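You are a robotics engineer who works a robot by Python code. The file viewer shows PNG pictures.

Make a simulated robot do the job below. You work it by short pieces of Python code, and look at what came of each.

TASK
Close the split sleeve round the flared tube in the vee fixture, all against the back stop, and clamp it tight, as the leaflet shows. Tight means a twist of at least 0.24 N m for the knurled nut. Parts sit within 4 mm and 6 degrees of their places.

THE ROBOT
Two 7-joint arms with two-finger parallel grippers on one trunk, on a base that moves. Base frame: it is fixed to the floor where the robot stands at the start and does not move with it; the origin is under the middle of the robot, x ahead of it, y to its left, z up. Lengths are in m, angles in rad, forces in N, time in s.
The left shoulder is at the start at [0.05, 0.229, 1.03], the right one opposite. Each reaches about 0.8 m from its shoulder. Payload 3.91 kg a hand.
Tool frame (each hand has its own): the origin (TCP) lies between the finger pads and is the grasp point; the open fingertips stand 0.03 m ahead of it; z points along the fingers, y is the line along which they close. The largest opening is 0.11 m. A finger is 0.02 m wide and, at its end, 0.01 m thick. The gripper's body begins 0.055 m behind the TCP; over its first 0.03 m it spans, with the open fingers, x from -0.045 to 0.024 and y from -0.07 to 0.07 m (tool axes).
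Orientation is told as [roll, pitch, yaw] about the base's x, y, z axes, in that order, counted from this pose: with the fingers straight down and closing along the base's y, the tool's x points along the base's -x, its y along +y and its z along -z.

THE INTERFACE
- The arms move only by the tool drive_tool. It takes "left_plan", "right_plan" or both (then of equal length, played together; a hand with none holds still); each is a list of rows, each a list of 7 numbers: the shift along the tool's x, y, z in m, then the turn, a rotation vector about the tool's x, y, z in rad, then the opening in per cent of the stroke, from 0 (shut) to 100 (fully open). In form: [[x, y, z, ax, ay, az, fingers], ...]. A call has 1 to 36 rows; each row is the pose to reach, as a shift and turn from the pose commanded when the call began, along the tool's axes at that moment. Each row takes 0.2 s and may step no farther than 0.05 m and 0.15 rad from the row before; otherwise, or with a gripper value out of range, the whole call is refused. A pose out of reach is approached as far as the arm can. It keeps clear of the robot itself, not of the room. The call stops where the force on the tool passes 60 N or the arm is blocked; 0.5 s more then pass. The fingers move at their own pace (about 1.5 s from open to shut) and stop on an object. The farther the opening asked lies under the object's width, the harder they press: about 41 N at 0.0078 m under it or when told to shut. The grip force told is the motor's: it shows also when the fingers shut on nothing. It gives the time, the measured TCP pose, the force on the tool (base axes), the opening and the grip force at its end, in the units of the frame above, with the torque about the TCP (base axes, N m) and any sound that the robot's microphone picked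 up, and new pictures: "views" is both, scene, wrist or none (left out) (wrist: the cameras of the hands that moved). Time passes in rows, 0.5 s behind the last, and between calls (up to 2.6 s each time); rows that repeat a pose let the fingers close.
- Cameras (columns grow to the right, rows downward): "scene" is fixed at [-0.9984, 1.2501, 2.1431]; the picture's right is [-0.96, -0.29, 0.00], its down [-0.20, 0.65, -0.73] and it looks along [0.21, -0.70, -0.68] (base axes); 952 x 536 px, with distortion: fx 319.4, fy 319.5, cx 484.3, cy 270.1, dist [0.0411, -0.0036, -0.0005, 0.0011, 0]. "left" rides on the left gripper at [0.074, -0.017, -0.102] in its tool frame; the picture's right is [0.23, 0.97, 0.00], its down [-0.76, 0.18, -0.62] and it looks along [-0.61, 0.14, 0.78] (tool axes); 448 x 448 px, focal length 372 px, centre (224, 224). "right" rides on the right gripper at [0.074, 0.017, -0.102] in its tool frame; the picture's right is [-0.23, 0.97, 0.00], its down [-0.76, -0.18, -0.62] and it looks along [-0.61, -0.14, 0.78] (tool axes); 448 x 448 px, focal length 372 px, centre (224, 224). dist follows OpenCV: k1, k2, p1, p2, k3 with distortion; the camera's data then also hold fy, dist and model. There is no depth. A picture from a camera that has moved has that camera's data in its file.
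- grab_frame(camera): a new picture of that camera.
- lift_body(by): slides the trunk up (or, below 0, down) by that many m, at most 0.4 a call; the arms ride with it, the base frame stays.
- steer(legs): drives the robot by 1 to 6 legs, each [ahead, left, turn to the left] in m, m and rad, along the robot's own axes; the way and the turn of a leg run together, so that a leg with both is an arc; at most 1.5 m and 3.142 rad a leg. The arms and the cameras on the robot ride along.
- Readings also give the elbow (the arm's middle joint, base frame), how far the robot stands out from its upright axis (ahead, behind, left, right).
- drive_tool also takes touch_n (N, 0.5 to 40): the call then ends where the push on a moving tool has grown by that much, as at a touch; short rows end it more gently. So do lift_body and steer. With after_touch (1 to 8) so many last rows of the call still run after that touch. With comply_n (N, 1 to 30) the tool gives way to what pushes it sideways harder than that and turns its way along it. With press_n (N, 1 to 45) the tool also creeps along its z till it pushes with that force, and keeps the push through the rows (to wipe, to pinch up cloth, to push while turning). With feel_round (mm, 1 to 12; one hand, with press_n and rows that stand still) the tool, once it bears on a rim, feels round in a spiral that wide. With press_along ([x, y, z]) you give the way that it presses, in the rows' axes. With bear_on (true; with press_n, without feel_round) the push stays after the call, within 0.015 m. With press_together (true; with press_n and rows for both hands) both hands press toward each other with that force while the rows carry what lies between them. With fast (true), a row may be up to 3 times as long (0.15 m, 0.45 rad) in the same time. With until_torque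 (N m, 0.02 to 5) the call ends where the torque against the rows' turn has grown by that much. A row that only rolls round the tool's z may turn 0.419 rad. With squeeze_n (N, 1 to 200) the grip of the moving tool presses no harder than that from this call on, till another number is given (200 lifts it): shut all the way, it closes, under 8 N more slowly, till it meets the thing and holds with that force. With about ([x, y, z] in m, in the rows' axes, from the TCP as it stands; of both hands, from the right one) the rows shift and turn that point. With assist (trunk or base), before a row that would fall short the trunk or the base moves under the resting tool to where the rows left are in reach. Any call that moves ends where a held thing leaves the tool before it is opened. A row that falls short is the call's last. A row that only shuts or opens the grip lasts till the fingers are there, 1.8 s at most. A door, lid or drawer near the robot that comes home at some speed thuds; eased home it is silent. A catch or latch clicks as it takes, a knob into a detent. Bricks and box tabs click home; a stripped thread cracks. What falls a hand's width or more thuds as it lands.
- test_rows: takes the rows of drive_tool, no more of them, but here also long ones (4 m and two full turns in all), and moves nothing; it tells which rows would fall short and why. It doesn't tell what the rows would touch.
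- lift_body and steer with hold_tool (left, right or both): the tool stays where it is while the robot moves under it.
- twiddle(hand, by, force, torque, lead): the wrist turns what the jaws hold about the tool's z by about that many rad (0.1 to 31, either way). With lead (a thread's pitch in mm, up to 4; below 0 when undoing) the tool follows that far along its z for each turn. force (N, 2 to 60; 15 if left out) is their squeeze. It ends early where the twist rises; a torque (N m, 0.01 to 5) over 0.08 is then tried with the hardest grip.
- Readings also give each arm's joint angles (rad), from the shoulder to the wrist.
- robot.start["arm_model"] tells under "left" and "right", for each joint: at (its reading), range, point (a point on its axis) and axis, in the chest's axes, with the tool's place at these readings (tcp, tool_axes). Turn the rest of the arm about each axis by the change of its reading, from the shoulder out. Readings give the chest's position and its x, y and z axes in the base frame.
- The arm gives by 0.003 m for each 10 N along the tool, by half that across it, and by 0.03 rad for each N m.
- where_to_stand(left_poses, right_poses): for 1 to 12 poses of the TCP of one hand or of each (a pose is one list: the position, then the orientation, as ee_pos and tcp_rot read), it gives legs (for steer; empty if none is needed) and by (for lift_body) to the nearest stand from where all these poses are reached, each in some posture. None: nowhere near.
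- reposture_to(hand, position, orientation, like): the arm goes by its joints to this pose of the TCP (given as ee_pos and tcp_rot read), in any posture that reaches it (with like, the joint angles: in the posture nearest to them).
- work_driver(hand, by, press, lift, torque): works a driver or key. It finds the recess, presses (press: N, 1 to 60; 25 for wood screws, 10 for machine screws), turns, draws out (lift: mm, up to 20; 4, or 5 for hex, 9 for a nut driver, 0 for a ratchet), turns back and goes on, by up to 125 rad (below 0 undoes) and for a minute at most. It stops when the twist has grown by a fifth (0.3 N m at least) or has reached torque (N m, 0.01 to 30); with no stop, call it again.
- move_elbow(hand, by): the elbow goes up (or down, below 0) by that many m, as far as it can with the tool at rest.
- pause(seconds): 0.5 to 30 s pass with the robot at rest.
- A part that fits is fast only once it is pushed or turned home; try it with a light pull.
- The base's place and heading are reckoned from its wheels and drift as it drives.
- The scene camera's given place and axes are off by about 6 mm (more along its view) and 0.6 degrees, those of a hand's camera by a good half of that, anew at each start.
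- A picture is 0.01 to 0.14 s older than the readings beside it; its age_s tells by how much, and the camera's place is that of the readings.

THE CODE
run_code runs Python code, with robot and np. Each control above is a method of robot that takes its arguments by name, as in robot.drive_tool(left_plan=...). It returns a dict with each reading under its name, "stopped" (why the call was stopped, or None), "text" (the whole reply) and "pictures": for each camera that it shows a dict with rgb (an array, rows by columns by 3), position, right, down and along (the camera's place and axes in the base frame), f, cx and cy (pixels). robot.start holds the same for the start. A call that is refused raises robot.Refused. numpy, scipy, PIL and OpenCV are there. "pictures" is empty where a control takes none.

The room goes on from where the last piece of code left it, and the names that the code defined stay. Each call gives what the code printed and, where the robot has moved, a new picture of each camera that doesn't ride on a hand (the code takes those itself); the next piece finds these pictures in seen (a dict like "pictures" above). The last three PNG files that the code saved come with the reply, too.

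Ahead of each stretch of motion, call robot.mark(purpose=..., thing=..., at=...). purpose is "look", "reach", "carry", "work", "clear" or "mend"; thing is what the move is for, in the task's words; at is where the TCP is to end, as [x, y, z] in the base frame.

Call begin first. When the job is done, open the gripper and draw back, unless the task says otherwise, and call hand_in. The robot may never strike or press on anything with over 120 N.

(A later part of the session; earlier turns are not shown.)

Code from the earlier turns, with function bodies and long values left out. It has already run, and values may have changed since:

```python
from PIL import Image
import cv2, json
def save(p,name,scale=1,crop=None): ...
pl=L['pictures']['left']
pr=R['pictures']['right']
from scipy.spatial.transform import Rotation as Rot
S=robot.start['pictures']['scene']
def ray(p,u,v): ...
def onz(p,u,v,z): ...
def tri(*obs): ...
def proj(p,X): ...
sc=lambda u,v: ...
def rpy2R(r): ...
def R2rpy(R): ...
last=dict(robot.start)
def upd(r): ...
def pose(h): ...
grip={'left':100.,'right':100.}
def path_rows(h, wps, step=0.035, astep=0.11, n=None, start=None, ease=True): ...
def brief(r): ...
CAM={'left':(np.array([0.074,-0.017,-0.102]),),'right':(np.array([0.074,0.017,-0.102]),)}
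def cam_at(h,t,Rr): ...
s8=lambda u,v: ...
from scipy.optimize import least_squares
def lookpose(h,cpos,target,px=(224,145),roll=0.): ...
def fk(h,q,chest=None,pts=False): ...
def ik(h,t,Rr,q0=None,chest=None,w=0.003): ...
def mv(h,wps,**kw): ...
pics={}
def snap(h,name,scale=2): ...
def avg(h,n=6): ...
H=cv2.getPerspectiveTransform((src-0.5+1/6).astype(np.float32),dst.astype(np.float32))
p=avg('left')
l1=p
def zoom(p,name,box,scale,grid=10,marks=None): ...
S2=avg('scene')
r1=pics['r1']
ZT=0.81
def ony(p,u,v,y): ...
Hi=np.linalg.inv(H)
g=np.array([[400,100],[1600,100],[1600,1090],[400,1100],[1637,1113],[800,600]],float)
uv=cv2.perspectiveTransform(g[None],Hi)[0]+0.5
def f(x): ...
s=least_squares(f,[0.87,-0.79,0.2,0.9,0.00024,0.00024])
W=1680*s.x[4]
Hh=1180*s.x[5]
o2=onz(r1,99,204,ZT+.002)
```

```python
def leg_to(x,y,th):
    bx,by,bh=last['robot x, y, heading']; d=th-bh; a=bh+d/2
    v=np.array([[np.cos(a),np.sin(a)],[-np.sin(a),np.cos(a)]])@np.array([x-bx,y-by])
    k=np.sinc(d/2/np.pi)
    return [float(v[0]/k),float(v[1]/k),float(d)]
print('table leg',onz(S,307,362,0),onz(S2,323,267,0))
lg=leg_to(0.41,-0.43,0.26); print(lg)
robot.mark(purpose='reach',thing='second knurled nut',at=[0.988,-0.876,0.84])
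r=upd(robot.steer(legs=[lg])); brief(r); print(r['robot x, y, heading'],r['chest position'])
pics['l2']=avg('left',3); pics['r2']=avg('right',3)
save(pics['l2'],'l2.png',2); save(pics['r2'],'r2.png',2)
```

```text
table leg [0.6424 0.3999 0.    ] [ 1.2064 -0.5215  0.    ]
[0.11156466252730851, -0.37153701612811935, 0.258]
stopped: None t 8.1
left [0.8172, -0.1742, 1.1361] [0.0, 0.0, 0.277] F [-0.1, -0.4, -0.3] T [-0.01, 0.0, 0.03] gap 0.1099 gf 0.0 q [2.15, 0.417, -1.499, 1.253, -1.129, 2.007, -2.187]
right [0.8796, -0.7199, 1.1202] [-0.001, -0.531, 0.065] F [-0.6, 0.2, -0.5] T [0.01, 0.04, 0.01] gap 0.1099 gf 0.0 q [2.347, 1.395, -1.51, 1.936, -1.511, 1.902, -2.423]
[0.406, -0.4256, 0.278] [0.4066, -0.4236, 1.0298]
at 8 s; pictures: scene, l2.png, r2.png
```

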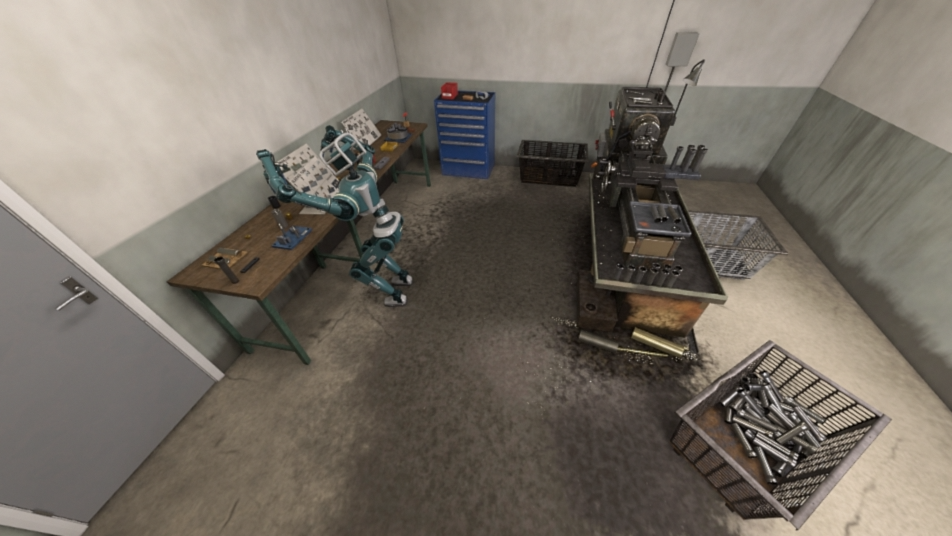

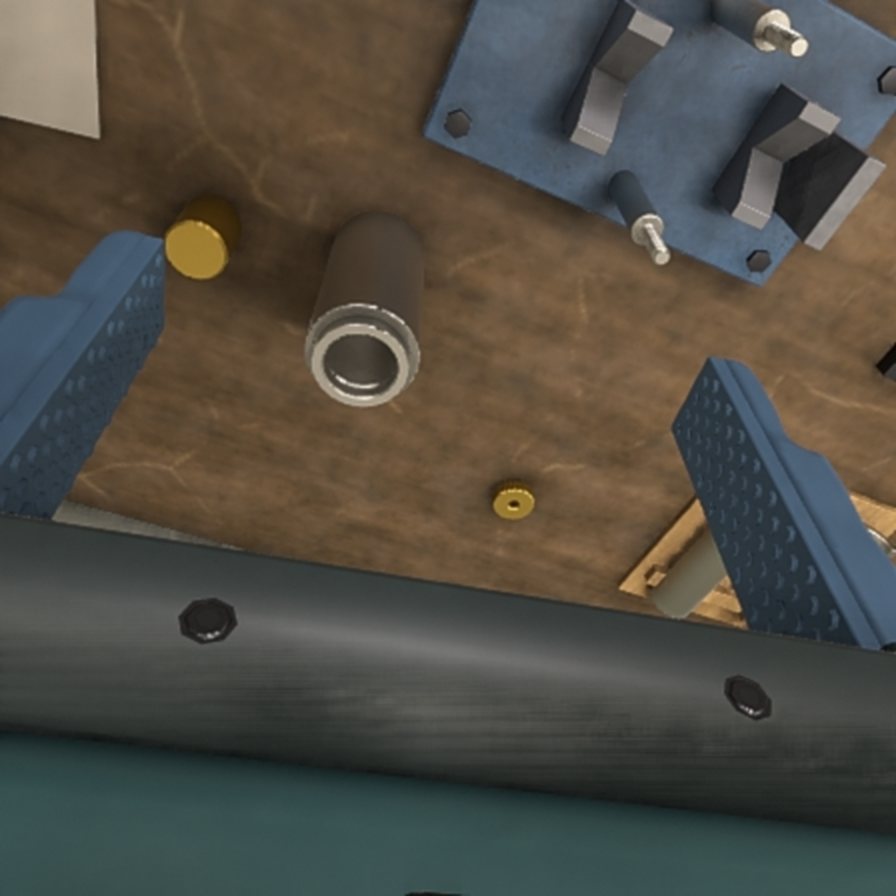

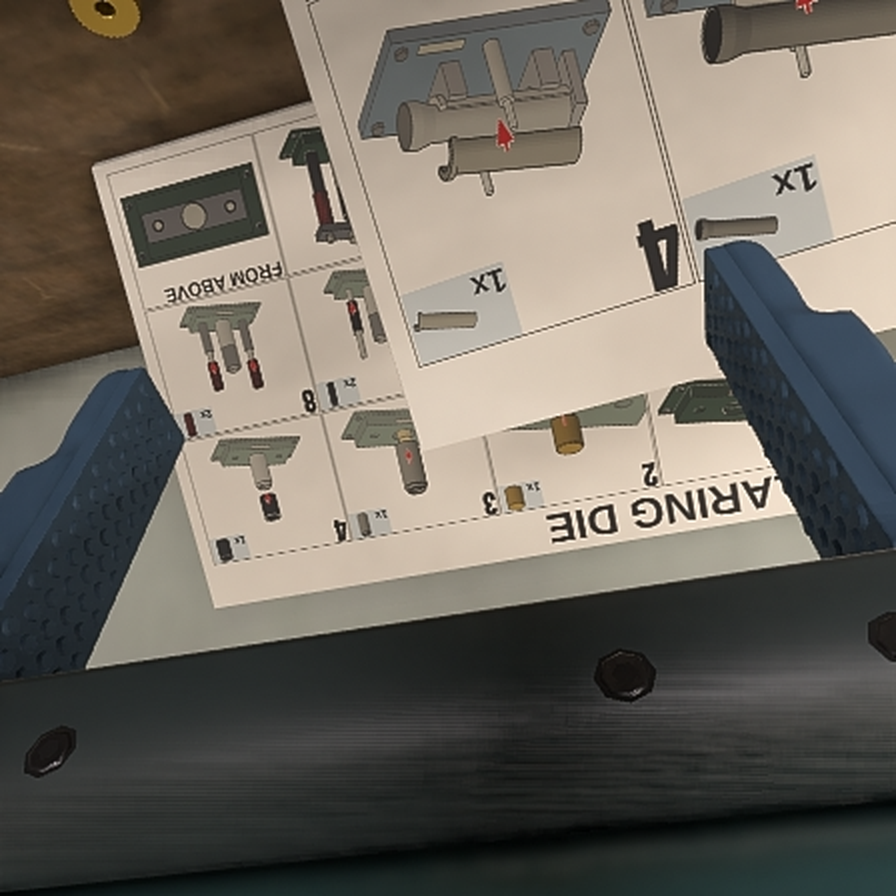

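```python
r2=pics['r2']; l2=pics['l2']
print(tri((r1,91.5,180.5),(r2,52.5,4)), onz(r2,52.5,4,0.824))
print('leaf top right',onz(r2,211,225,1.075))
im=Image.fromarray(r2['rgb'].astype(np.uint8)).crop((160,0,448,190)).rotate(180).resize((1440,950),Image.BICUBIC); im.save('leaf.png')
robot.mark(purpose='reach',thing='second knurled nut',at=[0.988,-0.876,0.84])
wps=[([0.925,-0.865,1.07],rpy2R([0,-0.22,0.03]),80),([0.975,-0.878,0.935],rpy2R([0,0,0]),55)]
rows=path_rows('right',wps); print(robot.test_rows(right_plan=rows)['text'])
r=mv('right',wps)
pics['r3']=avg('right',3); save(pics['r3'],'r3.png',2)
```

```text
(array([ 0.9954, -0.8738,  0.8224]), [0.006666170183583717, 0.006666170183583921]) [ 1.0001 -0.8693  0.824 ]
leaf top right [ 1.0035 -0.7397  1.075 ]
every row is in reach
stopped: None t 10.5
left [0.8171, -0.1742, 1.1362] [0.0, -0.002, 0.277] F [0.1, 0.6, 0.7] T [0.0, -0.02, 0.02] gap 0.1099 gf 0.0 q [2.15, 0.417, -1.499, 1.251, -1.129, 2.009, -2.187]
right [0.975, -0.8755, 0.935] [0.001, -0.001, -0.002] F [0.1, 1.3, 0.9] T [-0.01, 0.02, 0.05] gap 0.061 gf 0.1 q [1.969, 1.339, -1.77, 1.192, -1.557, 1.777, -3.014]
right joints allow a turn about the tool's z of [5.934, 0.0]
at 11 s; pictures: scene, leaf.png, r3.png
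```

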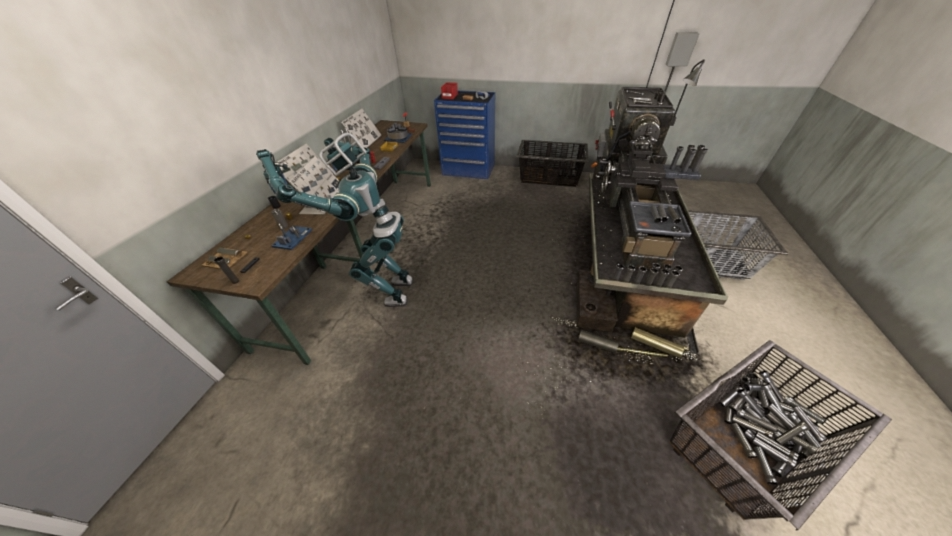

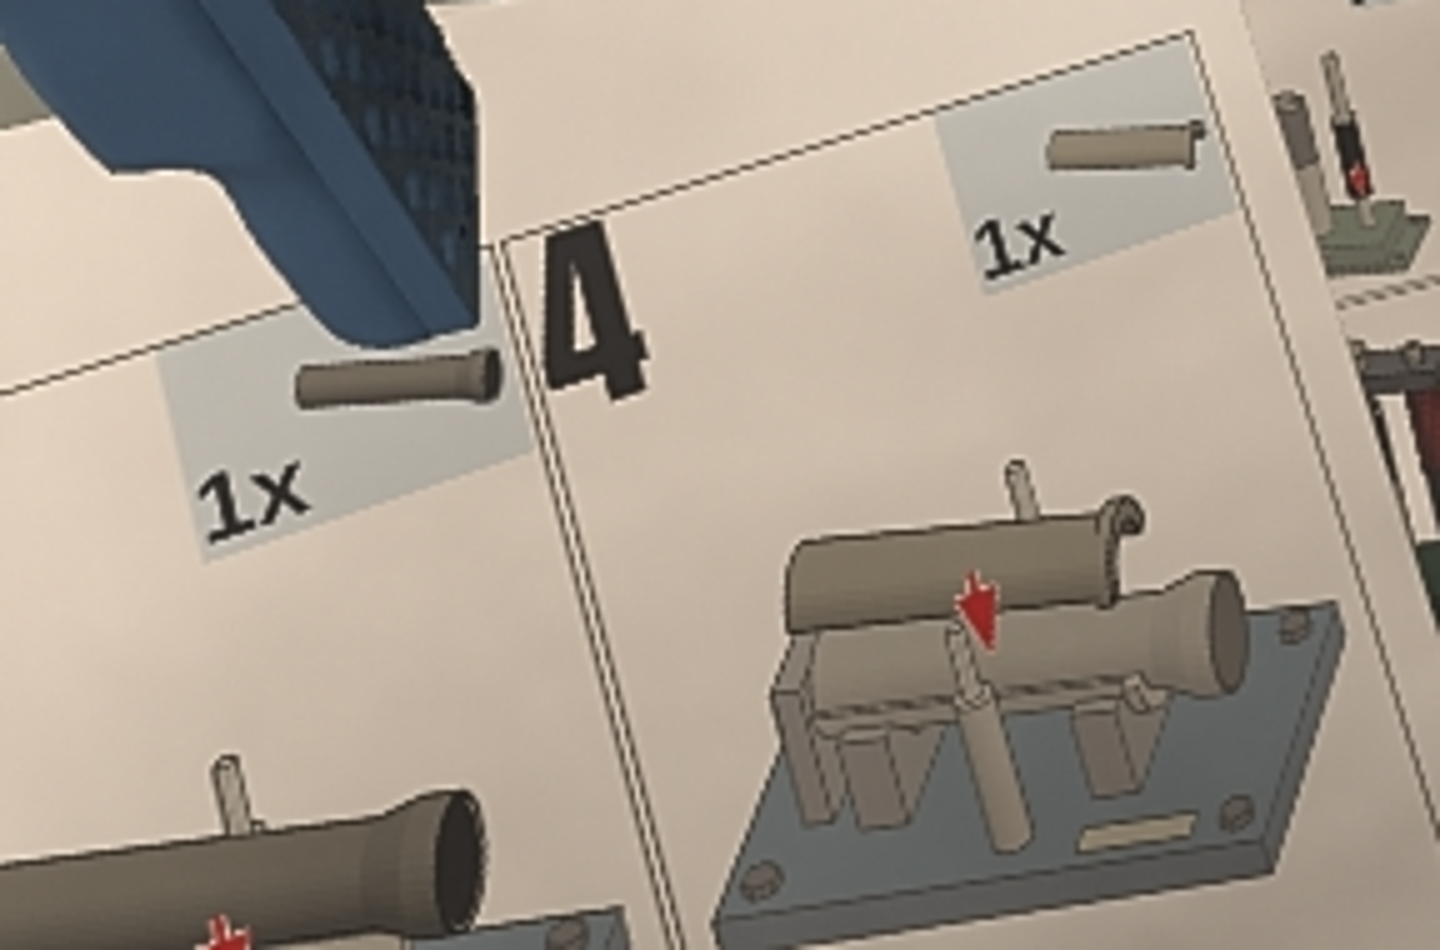

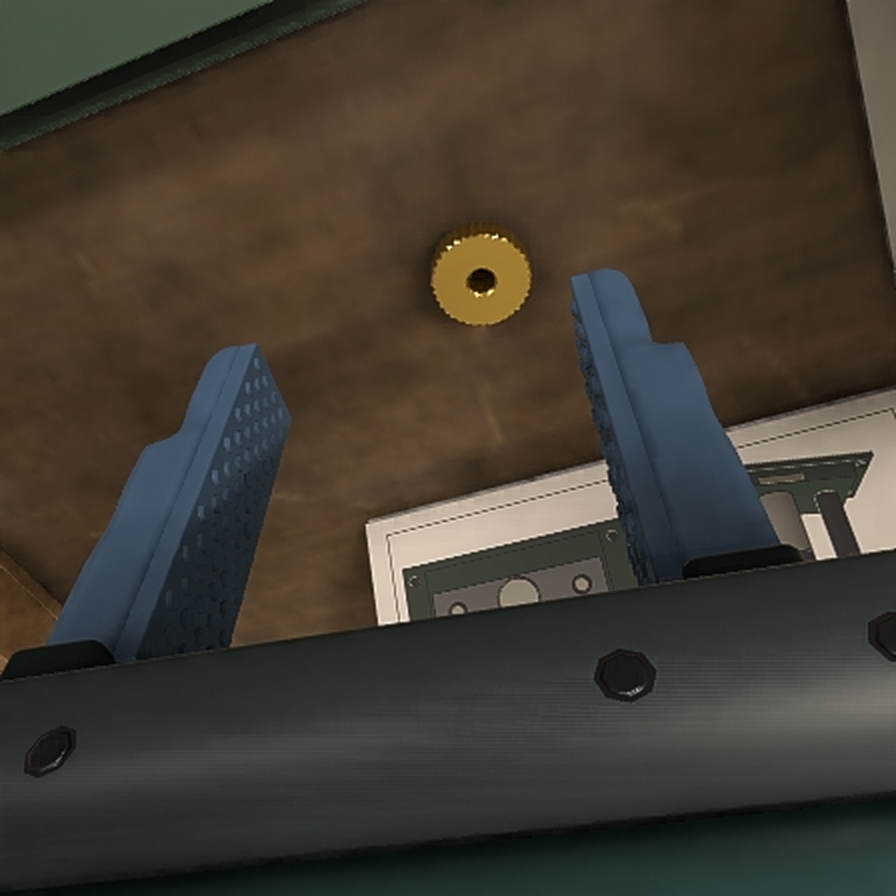

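```python
r3=pics['r3']
t,Rr=pose('right'); print(Rr.T@(r3['position']-t), Rr.T@np.stack([r3['right'],r3['down'],r3['along']],1))
print(tri((r2,52.5,4),(r3,240.7,139.7)))
def tips(g): return np.array([[0.01,-g/2,0.03],[-0.01,-g/2,0.03],[0.01,g/2,0.03],[-0.01,g/2,0.03]])
def toolcam(h,pos=None,M=None):
    pos=np.array([0.074,0.017 if h=='right' else -0.017,-0.102]) if pos is None else pos
    M=CAM[h][1] if M is None else M
    return dict(position=pos,right=M[:,0],down=M[:,1],along=M[:,2],f=371.8,cx=224.,cy=224.)
m3=proj(toolcam('right'),tips(0.061)); m2=proj(toolcam('right'),tips(0.1099)); print(m3,m2)
def multi(name,items,half=20,scale=10,cols=4):
    from PIL import ImageDraw
    ims=[]
    for p,(u,v),*mk in items:
        u=int(u);v=int(v)
        zoom(p,'/tmp/t.png',(u-half,v-half,u+half,v+half),scale,grid=5 if half<=25 else 10,marks=mk[0] if mk else None); ims.append(Image.open('/tmp/t.png').copy())
    w=2*half*scale+4; rows=(len(ims)+cols-1)//cols
    out=Image.new('RGB',(w*min(cols,len(ims)),w*rows))
    for i,im in enumerate(ims): out.paste(im,((i%cols)*w,(i//cols)*w))
    out.save(name)
def br(p,g=1.6): q=dict(p); q['rgb']=255*(np.clip(p['rgb'],0,255)/255.)**(1/g); return q
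multi('a.png',[(br(r3),m,[m]) for m in m3]+[(br(r2),m,[m]) for m in m2])
zoom(br(r3),'b.png',(205,100,280,175),12,grid=5)
ml=proj(toolcam('left'),tips(0.1099))
multi('c.png',[(br(l2),m,[m]) for m in ml]+[(br(l1),m,[m]) for m in ml])
```

```text
[ 0.075   0.0169 -0.1003] [[-0.2278 -0.7606 -0.608 ]
 [ 0.9738 -0.1774 -0.1429]
 [ 0.0008 -0.6245  0.7811]]
(array([ 1.0054, -0.8727,  0.8167]), [0.00029082028926935344, 0.000290820289269538])
[[144.6896 160.7892]
 [161.2085 200.7075]
 [297.4093 128.0425]
 [302.6702 172.8456]] [[ 88.3526 172.8692]
 [108.6903 211.0514]
 [364.0549 113.7521]
 [363.9917 160.7678]]
at 11 s; pictures: b.png, t.png, c.png
```

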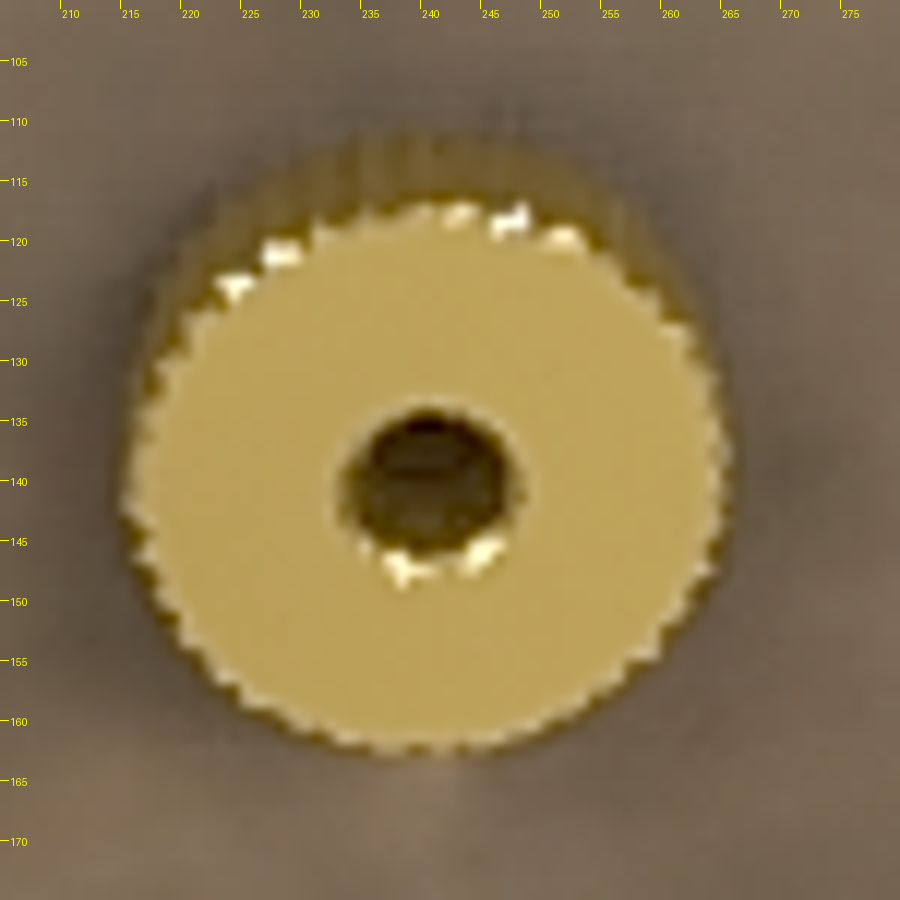

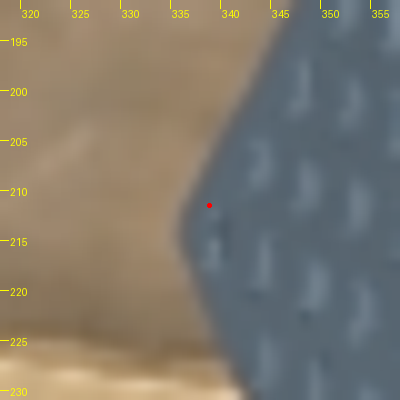

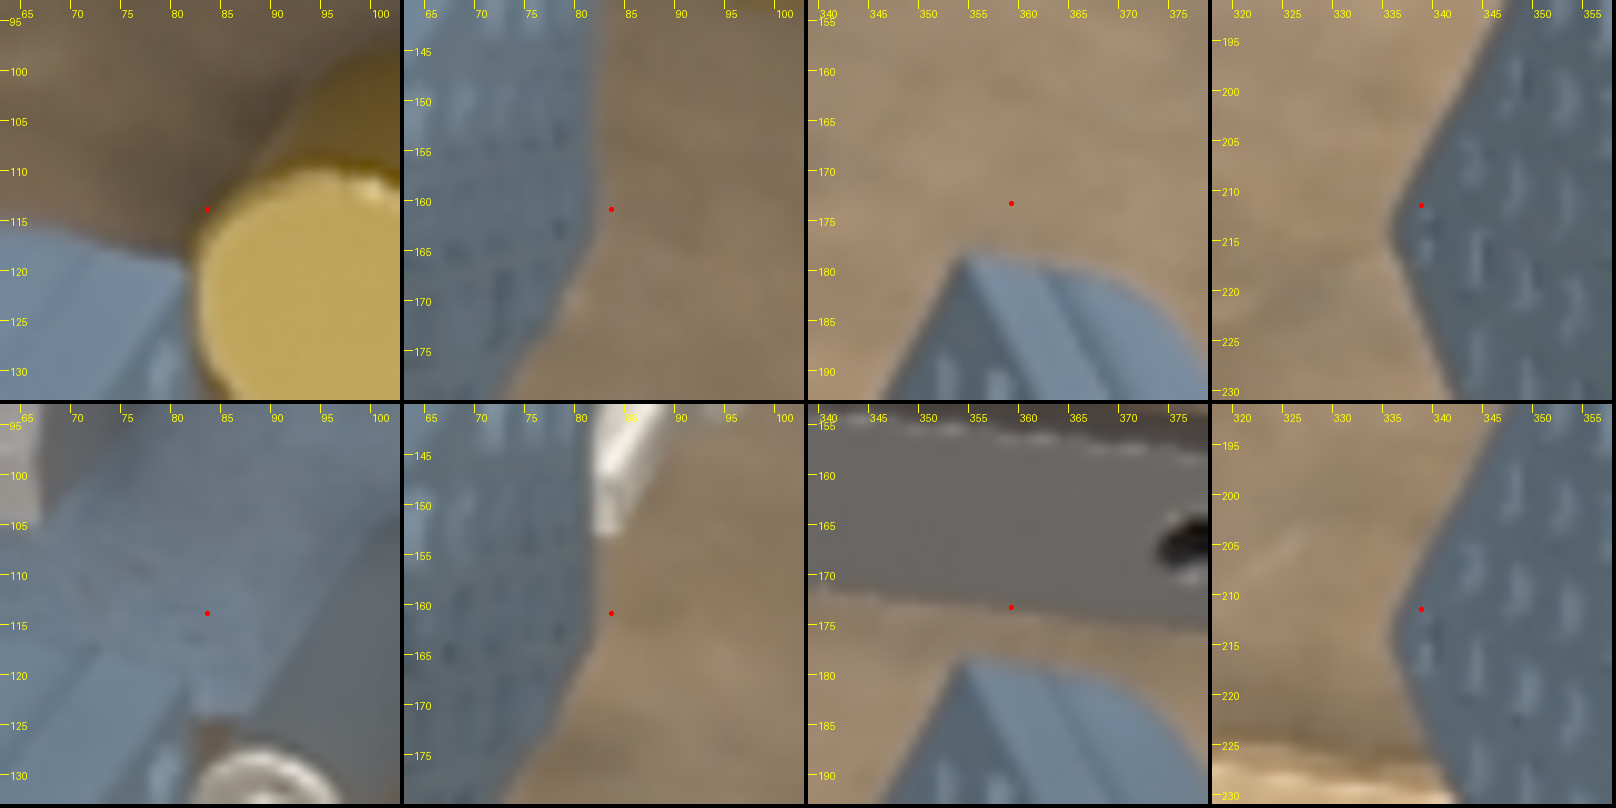

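View /workdir/runs/start0/a.png

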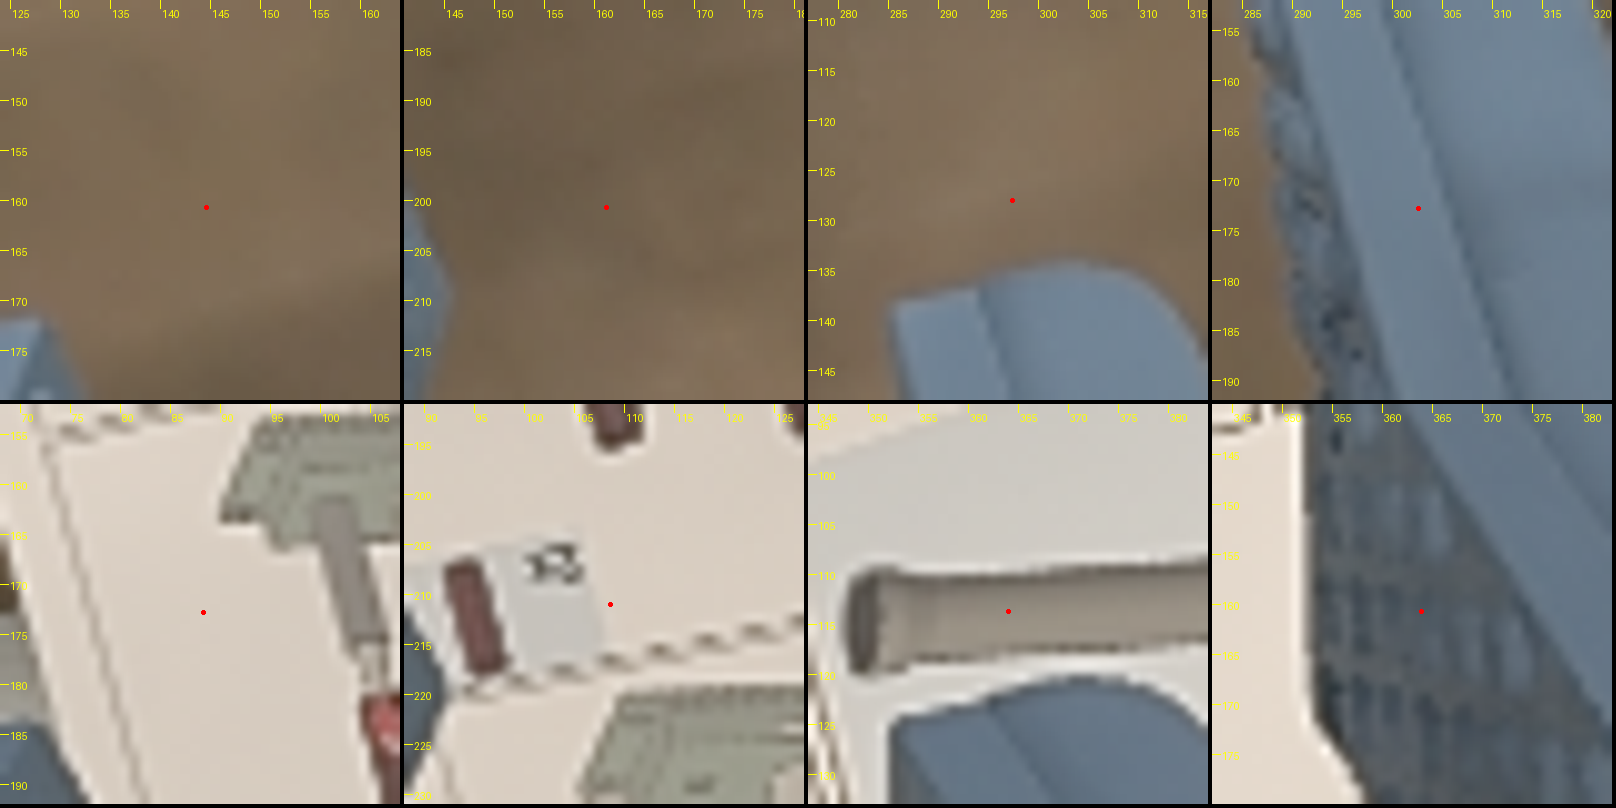

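```python
import os
def multi(name,items,half=20,scale=10,cols=4):
    from PIL import ImageDraw
    ims=[]
    for p,(u,v),*mk in items:
        u=int(u);v=int(v); box=(u-half,v-half,u+half,v+half); grid=5 if half<=25 else 10
        im=Image.fromarray(np.clip(p['rgb'],0,255).astype(np.uint8)).crop(box).resize((2*half*scale,)*2,Image.BICUBIC); d=ImageDraw.Draw(im)
        for uu in range((box[0]//grid+1)*grid,box[2],grid):
            x=(uu-box[0])*scale; d.line([x,0,x,8],fill=(255,255,0)); d.text((x+2,8),str(uu),fill=(255,255,0))
        for vv in range((box[1]//grid+1)*grid,box[3],grid):
            y=(vv-box[1])*scale; d.line([0,y,8,y],fill=(255,255,0)); d.text((10,y-4),str(vv),fill=(255,255,0))
        if mk:
            for uu,vv in mk[0]:
                x=(uu-box[0])*scale;y=(vv-box[1])*scale; d.ellipse([x-1.5,y-1.5,x+1.5,y+1.5],fill=(255,0,0))
        ims.append(im)
    w=2*half*scale+4; rows=(len(ims)+cols-1)//cols
    out=Image.new('RGB',(w*min(cols,len(ims)),w*rows))
    for i,im in enumerate(ims): out.paste(im,((i%cols)*w,(i//cols)*w))
    out.save(name)
NOM={}
for h,sg in(('right',1),('left',-1)):
    al=np.array([-0.608,-0.1424*sg,0.7811]); al/=np.linalg.norm(al); ri=np.array([-0.1424*sg,0.608,0]); ri/=np.linalg.norm(ri)
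    NOM[h]=(np.array([0.074,0.0173*sg,-0.1015]),np.stack([ri,np.cross(al,ri),al],1))
def toolpose(h,p):
    M=np.stack([p['right'],p['down'],p['along']],1); U,_,V=np.linalg.svd(M); M=U@V
    Rr=M@NOM[h][1].T; return np.array(p['position'])-Rr@NOM[h][0],Rr
for h,p in(('left',pl),('left',l1),('left',l2),('left',avg('left',1)),('right',pr),('right',r1),('right',r2),('right',r3)):
    t,Rr=toolpose(h,p); print(h,t,R2rpy(Rr))
TIP={'right':[((1,-1),0.061,(128.3,171.7)),((-1,-1),0.061,(145.8,209.2)),((1,1),0.061,(285,138.2)),((1,-1),0.1099,(71.5,183.5)),((-1,-1),0.1099,(92.3,219.5)),((1,1),0.1099,(352,124.3)),((-1,1),0.1099,(352.8,171.5))],
     'left':[((1,-1),0.1099,(82,119)),((-1,-1),0.1099,(82,163.8)),((1,1),0.1099,(354,178.2)),((-1,1),0.1099,(335.3,214.3))]}
def mount(h,x): return NOM[h][0]+x[:3], Rot.from_rotvec(x[3:6]).as_matrix()@NOM[h][1]
def tipres(h,x,hw,dg):
    c=toolcam(h,*mount(h,x)); return np.concatenate([proj(c,[sx*hw,sy*(g+dg)/2,0.03])[0]-np.array(uv) for (sx,sy),g,uv in TIP[h]])
def f(x): return np.r_[tipres('right',x[:6],x[12],x[13])/0.4,tipres('left',x[6:12],x[12],x[13])/0.4,x[:3]/0.003,x[3:6]/0.005,x[6:9]/0.003,x[9:12]/0.005,(x[12]-0.01)/0.001,x[13]/0.001]
s=least_squares(f,np.r_[np.zeros(12),0.01,0]); print(s.x,s.fun[:22]*0.4)
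COR={'right':s.x[:6].copy(),'left':s.x[6:12].copy()}
def cc(h,p,x=None):
    t,Rr=toolpose(h,p); po,M=mount(h,COR[h] if x is None else x); M=Rr@M
    q=dict(p); q.update(position=t+Rr@po,right=M[:,0],down=M[:,1],along=M[:,2]); return q
print(tri((cc('right',r2),52.5,4),(cc('right',r3),240.7,140.3)))
c=cc('right',r3)
for z in(0.815,0.82,0.825): print(z,onz(c,240.7,140.3,z),np.linalg.norm(onz(c,215.5,141,z)-onz(c,265.8,139,z)))
```

```text
left [0.463  0.1276 1.1374] [-0.0016  0.0008  0.0001]
left [0.7151 0.0518 1.1366] [-0.0006  0.0018  0.0034]
left [ 0.8172 -0.1729  1.1365] [-0.0006  0.0012  0.2786]
left [ 0.8171 -0.1729  1.1365] [-0.0009  0.001   0.2787]
right [ 0.374  -0.182   1.0875] [0.0004 0.0019 0.0013]
right [ 0.6273 -0.492   1.1201] [-0.003  -0.5313 -0.2081]
right [ 0.8795 -0.7189  1.1202] [-0.0024 -0.532   0.0654]
right [ 0.974  -0.876   0.9338] [ 0.0002 -0.0009 -0.0017]
[ 0.0006  0.0054  0.004   0.0003  0.0005 -0.0044  0.0027  0.0009 -0.002
  0.0016  0.0014 -0.0037  0.0097  0.0008] [ 0.0051 -0.5525 -0.1296  0.6723 -0.2507  0.5382 -0.0673 -0.5707  0.2893
  0.4738  0.1552  0.4742  0.0521 -1.0551 -0.0236  0.1746 -0.0251 -0.0727
  0.2846 -0.0939 -0.2379 -0.0331]
(array([ 1.0047, -0.8664,  0.8153]), [0.0005354871294382671, 0.0005354871294382321])
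0.815 [ 1.0044 -0.8667  0.815 ] 0.03172230804922184
0.82 [ 1.0019 -0.8663  0.82  ] 0.030988807809271445
0.825 [ 0.9995 -0.866   0.825 ] 0.03025530756932115
at 11 s; pictures: none, as the robot has not moved
```

```python
Rn=rpy2R([0,0,-0.12])
r=mv('right',[([1.002,-0.8664,0.868],Rn,45)],step=0.02)
pics['r4']=r4=avg('right',3)
def nutfit(p,seed,show=None):
    a=p['rgb']; R_,G_,B_=a[...,0],a[...,1],a[...,2]
    ref=a[int(seed[1]),int(seed[0])]
    m=(np.abs(a-ref).max(2)<30).astype(np.uint8)
    n,lab=cv2.connectedComponents(m); mm=(lab==lab[int(seed[1]),int(seed[0])]).astype(np.uint8)
    cs,_=cv2.findContours(mm,cv2.RETR_EXTERNAL,cv2.CHAIN_APPROX_NONE); c=max(cs,key=len)
    return cv2.convexHull(c)[:,0,:]+0.5
def circ(P):
    A=np.c_[2*P[:,:2],np.ones(len(P))]; s=np.linalg.lstsq(A,(P[:,:2]**2).sum(1),rcond=None)[0]
    return s[:2],np.sqrt(s[2]+s[0]**2+s[1]**2)
c4=cc('right',r4); m=proj(c4,[1.002,-0.8664,0.82]); print(m)
zoom(br(r4),'a.png',(150,110,300,250),7,marks=m)
```

```text
stopped: None t 12.0
left [0.8172, -0.1742, 1.1361] [0.0, 0.0, 0.277] F [0.1, -0.1, 1.4] T [0.0, -0.03, -0.01] gap 0.1099 gf 0.1 q [2.15, 0.417, -1.499, 1.251, -1.129, 2.009, -2.187]
right [1.0023, -0.8691, 0.8685] [-0.002, 0.004, -0.12] F [0.1, -0.8, -0.2] T [0.0, 0.0, 0.0] gap 0.0493 gf 0.1 q [1.796, 1.265, -1.801, 1.098, -1.504, 1.592, -2.92]
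right joints allow a turn about the tool's z of [5.934, 0.0]
[[214.3869 154.0648]]
at 12 s; pictures: scene, a.png
```

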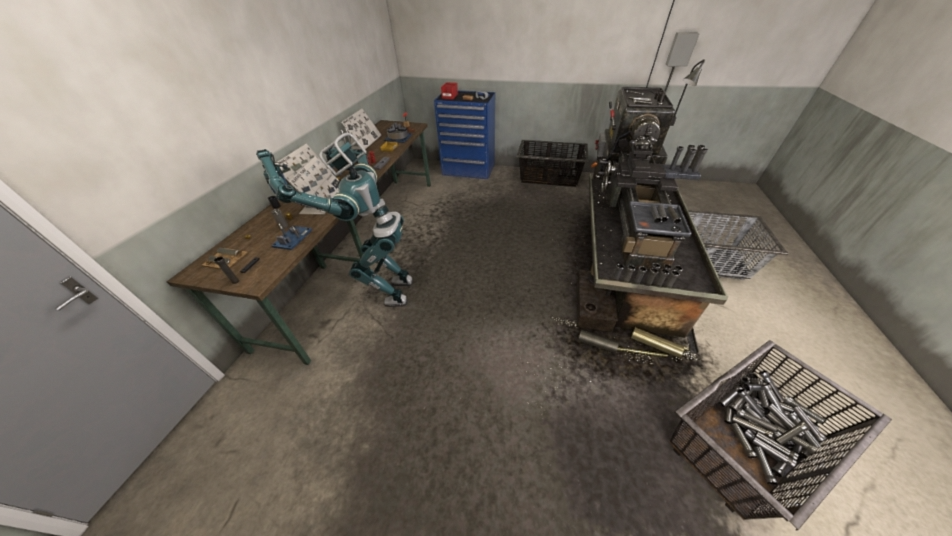

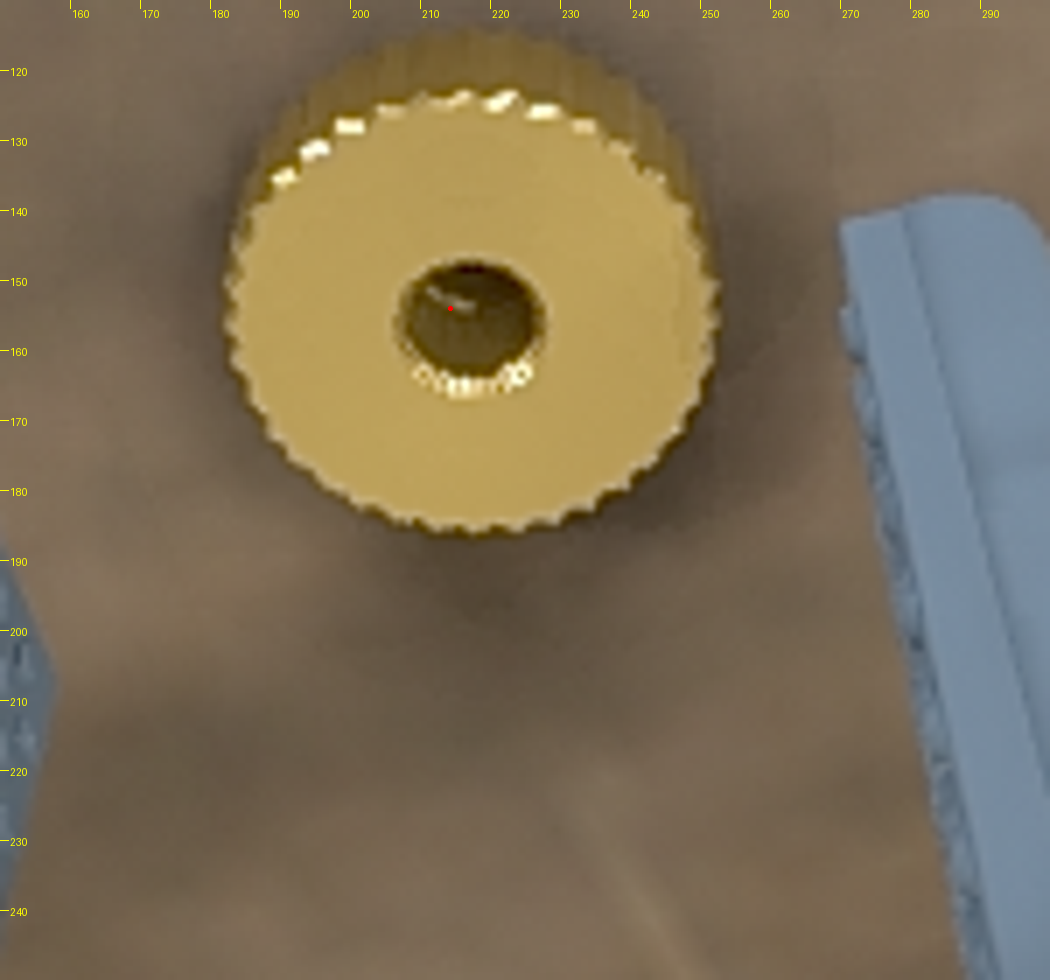

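```python
c3=cc('right',r3)
print(tri((c3,240.7,140.3),(c4,217.1,156.2),(cc('right',r2),52.5,4)))
P3=nutfit(r3,(240,155)); P4=nutfit(r4,(217,176))
for z in(0.81,0.815,0.82,0.825):
    print(z,circ(np.array([onz(c3,u,v,z) for u,v in P3])),circ(np.array([onz(c4,u,v,z) for u,v in P4])))
print(toolpose('right',r4)[0],pose('right')[0])
```

```text
(array([ 1.0053, -0.8666,  0.815 ]), [0.0007966872239986321, 0.0005204381571154084, 0.00031056427348549314])
0.81 (array([ 1.0072, -0.8671]), np.float64(0.01568433028950179)) (array([ 1.0085, -0.8676]), np.float64(0.015877804438006196))
0.815 (array([ 1.0048, -0.8668]), np.float64(0.015329864921464532)) (array([ 1.006 , -0.8666]), np.float64(0.015365733906708052))
0.82 (array([ 1.0023, -0.8665]), np.float64(0.014975399553441205)) (array([ 1.0035, -0.8656]), np.float64(0.014853663375363972))
0.825 (array([ 0.9999, -0.8662]), np.float64(0.01462093418530753)) (array([ 1.0011, -0.8646]), np.float64(0.014341592844058062))
[ 1.0028 -0.8679  0.8671] [ 1.0023 -0.8691  0.8685]
at 12 s; pictures: none, as the robot has not moved
```

```python
r=mv('right',[([1.0048,-0.8668,0.850],Rn,45),([1.0048,-0.8668,0.826],Rn,45)],step=0.005,ease=False,touch_n=3)
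print(r['text'][:600])
pics['r5']=r5=avg('right',3); save(r5,'a.png',2); print(toolpose('right',r5)[0])
```

```text
stopped: stopped in row 9 (right hand): the force on the tool changed by as much as was asked; the commanded pose now lies on the row's line, as far along as the tool got t 14.5
left [0.8171, -0.174, 1.1361] [0.0, 0.0, 0.278] F [1.2, -1.3, 0.2] T [0.02, 0.0, -0.01] gap 0.1099 gf 0.0 q [2.15, 0.417, -1.499, 1.251, -1.129, 2.009, -2.187]
right [1.0051, -0.8682, 0.8308] [0.002, -0.004, -0.119] F [0.5, -0.1, 0.8] T [-0.02, 0.02, 0.01] gap 0.0493 gf 0.0 q [1.707, 1.264, -1.808, 1.098, -1.484, 1.491, -2.92]
right joints allow a turn about the tool's z of [5.934, 0.0]
stopped in row 9 (right hand) the force on the tool changed by as much as was asked; the commanded pose now lies on the row's line, as far along as the tool got
clock: 14.5
left_ee_pos: [0.8171, -0.174, 1.1361]
left_tcp_rot: [0.0, 0.0, 0.278]
left_contact_force: [1.2, -1.3, 0.2]
left_torque: [0.02, 0.0, -0.01]
left_finger_gap: 0.1099
left_grip_force: 0.0
left_joint angles: [2.15, 0.417, -1.499, 1.251, -1.129, 2.009, -2.187]
left_elbow: [0.5961, -0.0208, 1.1906]
right_ee_pos: [1.0051, -0.8682, 0.8308]
right_tcp_rot: [0.002, -0.004, -0.119]
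right_contact_force: [0.5, -0.1, 0.8]
right_torque: [-0.02, 0.02, 0.01]
right_finger_gap: 0.0493
right_grip_force: 0.0
right_joint angles: [1.707, 1.264, -1.808, 1.098, -1.484, 1.491, -2.92]
right_elbow: [0.7042, -0.
[ 1.0046 -0.8655  0.8305]
at 15 s; pictures: scene, a.png
```

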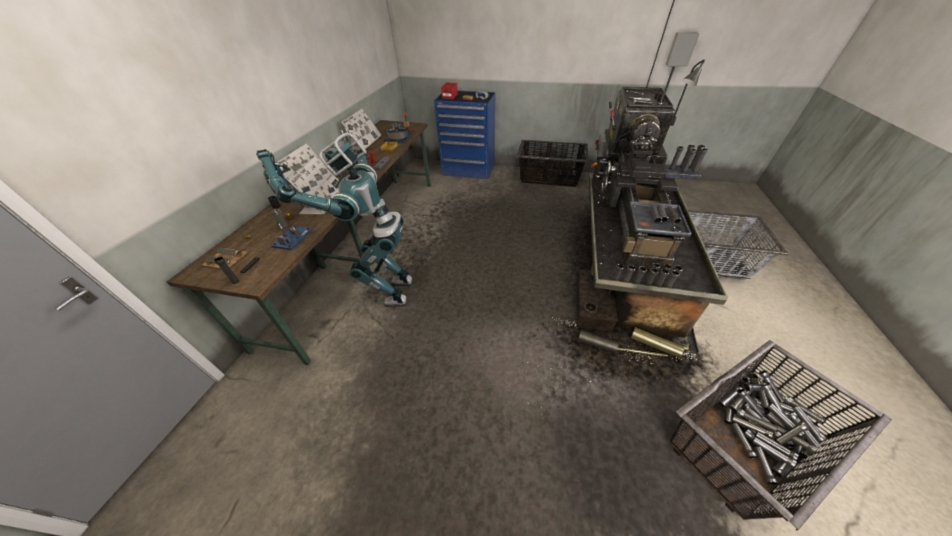

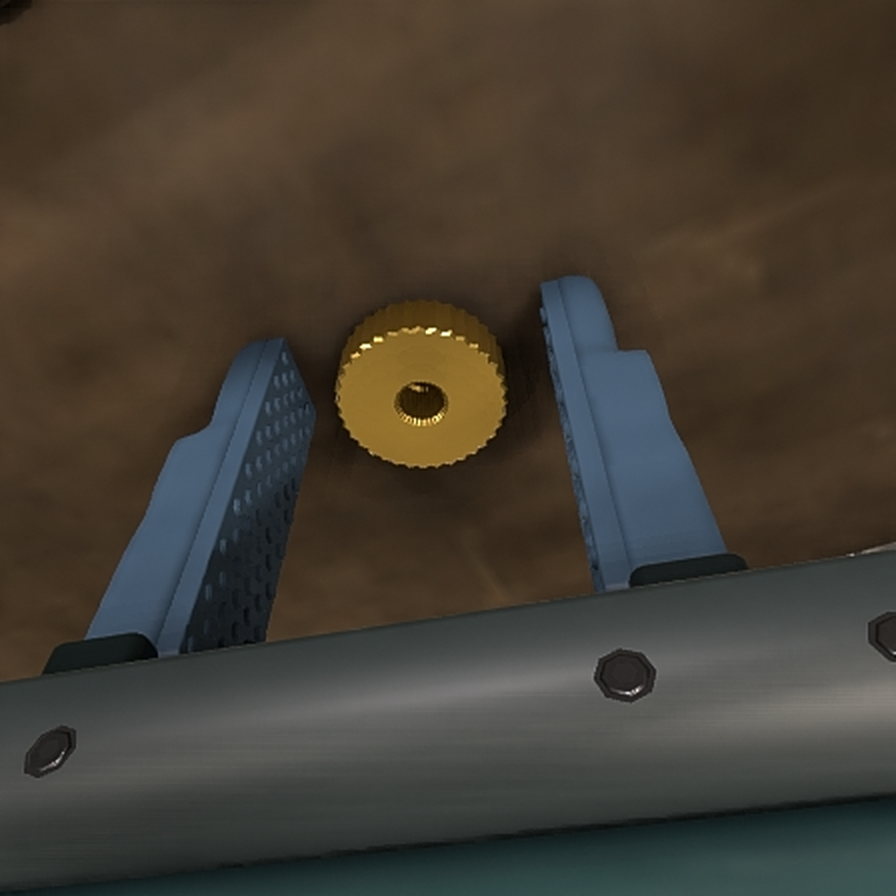

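```python
ZT=0.800
def tc(h): return toolcam(h,*mount(h,COR[h]))
P5=nutfit(r5,(211,222))
for zt in(0.016,0.017,0.018,0.019):
    print(zt,circ(np.array([onz(tc('right'),u,v,zt) for u,v in P5])))
def ring(c,rad,z,n=48): a=np.linspace(0,2*np.pi,n,endpoint=False); return np.c_[c[0]+rad*np.cos(a),c[1]+rad*np.sin(a),np.full(n,z)]
cN,rN=circ(np.array([onz(tc('right'),u,v,0.0175) for u,v in P5]))
zoom(br(r5),'a.png',(155,135,270,245),9,marks=np.r_[proj(tc('right'),ring(cN,rN+0.0002,0.0175)),proj(tc('right'),ring(cN,rN+0.0002,0.0305))])
```

```text
0.016 (array([-0.002, -0.   ]), np.float64(0.01574148102895804))
0.017 (array([-0.0027, -0.0002]), np.float64(0.015880125095432247))
0.018 (array([-0.0034, -0.0004]), np.float64(0.016018769161906452))
0.019 (array([-0.0041, -0.0006]), np.float64(0.016157413228380657))
at 15 s; pictures: a.png
```

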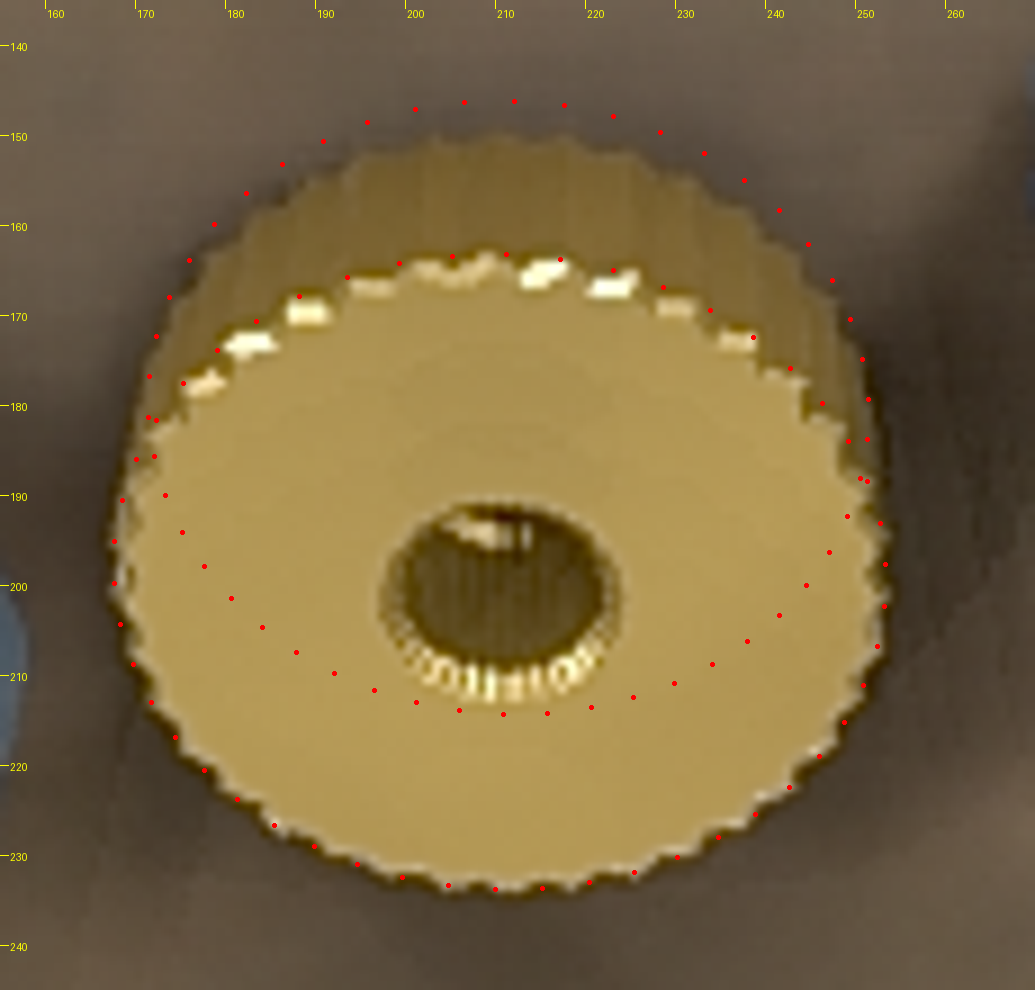

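```python
t,_=pose('right')
tg=t+np.array([0.002,0,0.003])
rows=path_rows('right',[(tg,Rn,45)],n=2); rows+=[rows[-1][:6]+[18.]]
r=upd(robot.drive_tool(right_plan=rows)); grip['right']=18.; brief(r)
pics['r6']=r6=avg('right',3)
P6=nutfit(r6,(211,212))
for zt in(0.018,0.019,0.02,0.021):
    print(zt,circ(np.array([onz(tc('right'),u,v,zt) for u,v in P6])))
save(r6,'a.png',2)
```

```text
stopped: None t 15.6
left [0.8172, -0.1742, 1.1362] [0.0, 0.0, 0.277] F [0.3, 0.5, -0.1] T [0.01, -0.01, 0.0] gap 0.1099 gf 0.1 q [2.15, 0.417, -1.499, 1.251, -1.129, 2.009, -2.187]
right [1.0074, -0.8674, 0.8348] [0.002, -0.004, -0.119] F [0.3, 0.0, -1.4] T [-0.04, -0.02, -0.04] gap 0.031 gf 40.6 q [1.71, 1.257, -1.805, 1.084, -1.484, 1.497, -2.925]
right joints allow a turn about the tool's z of [5.934, 0.0]
0.018 (array([ 0.0008, -0.    ]), np.float64(0.015424570854988042))
0.019 (array([ 0.0001, -0.0002]), np.float64(0.015558072075046857))
0.02 (array([-0.0005, -0.0004]), np.float64(0.015691573295105666))
0.021 (array([-0.0012, -0.0006]), np.float64(0.01582507451516449))
at 16 s; pictures: scene, a.png
```

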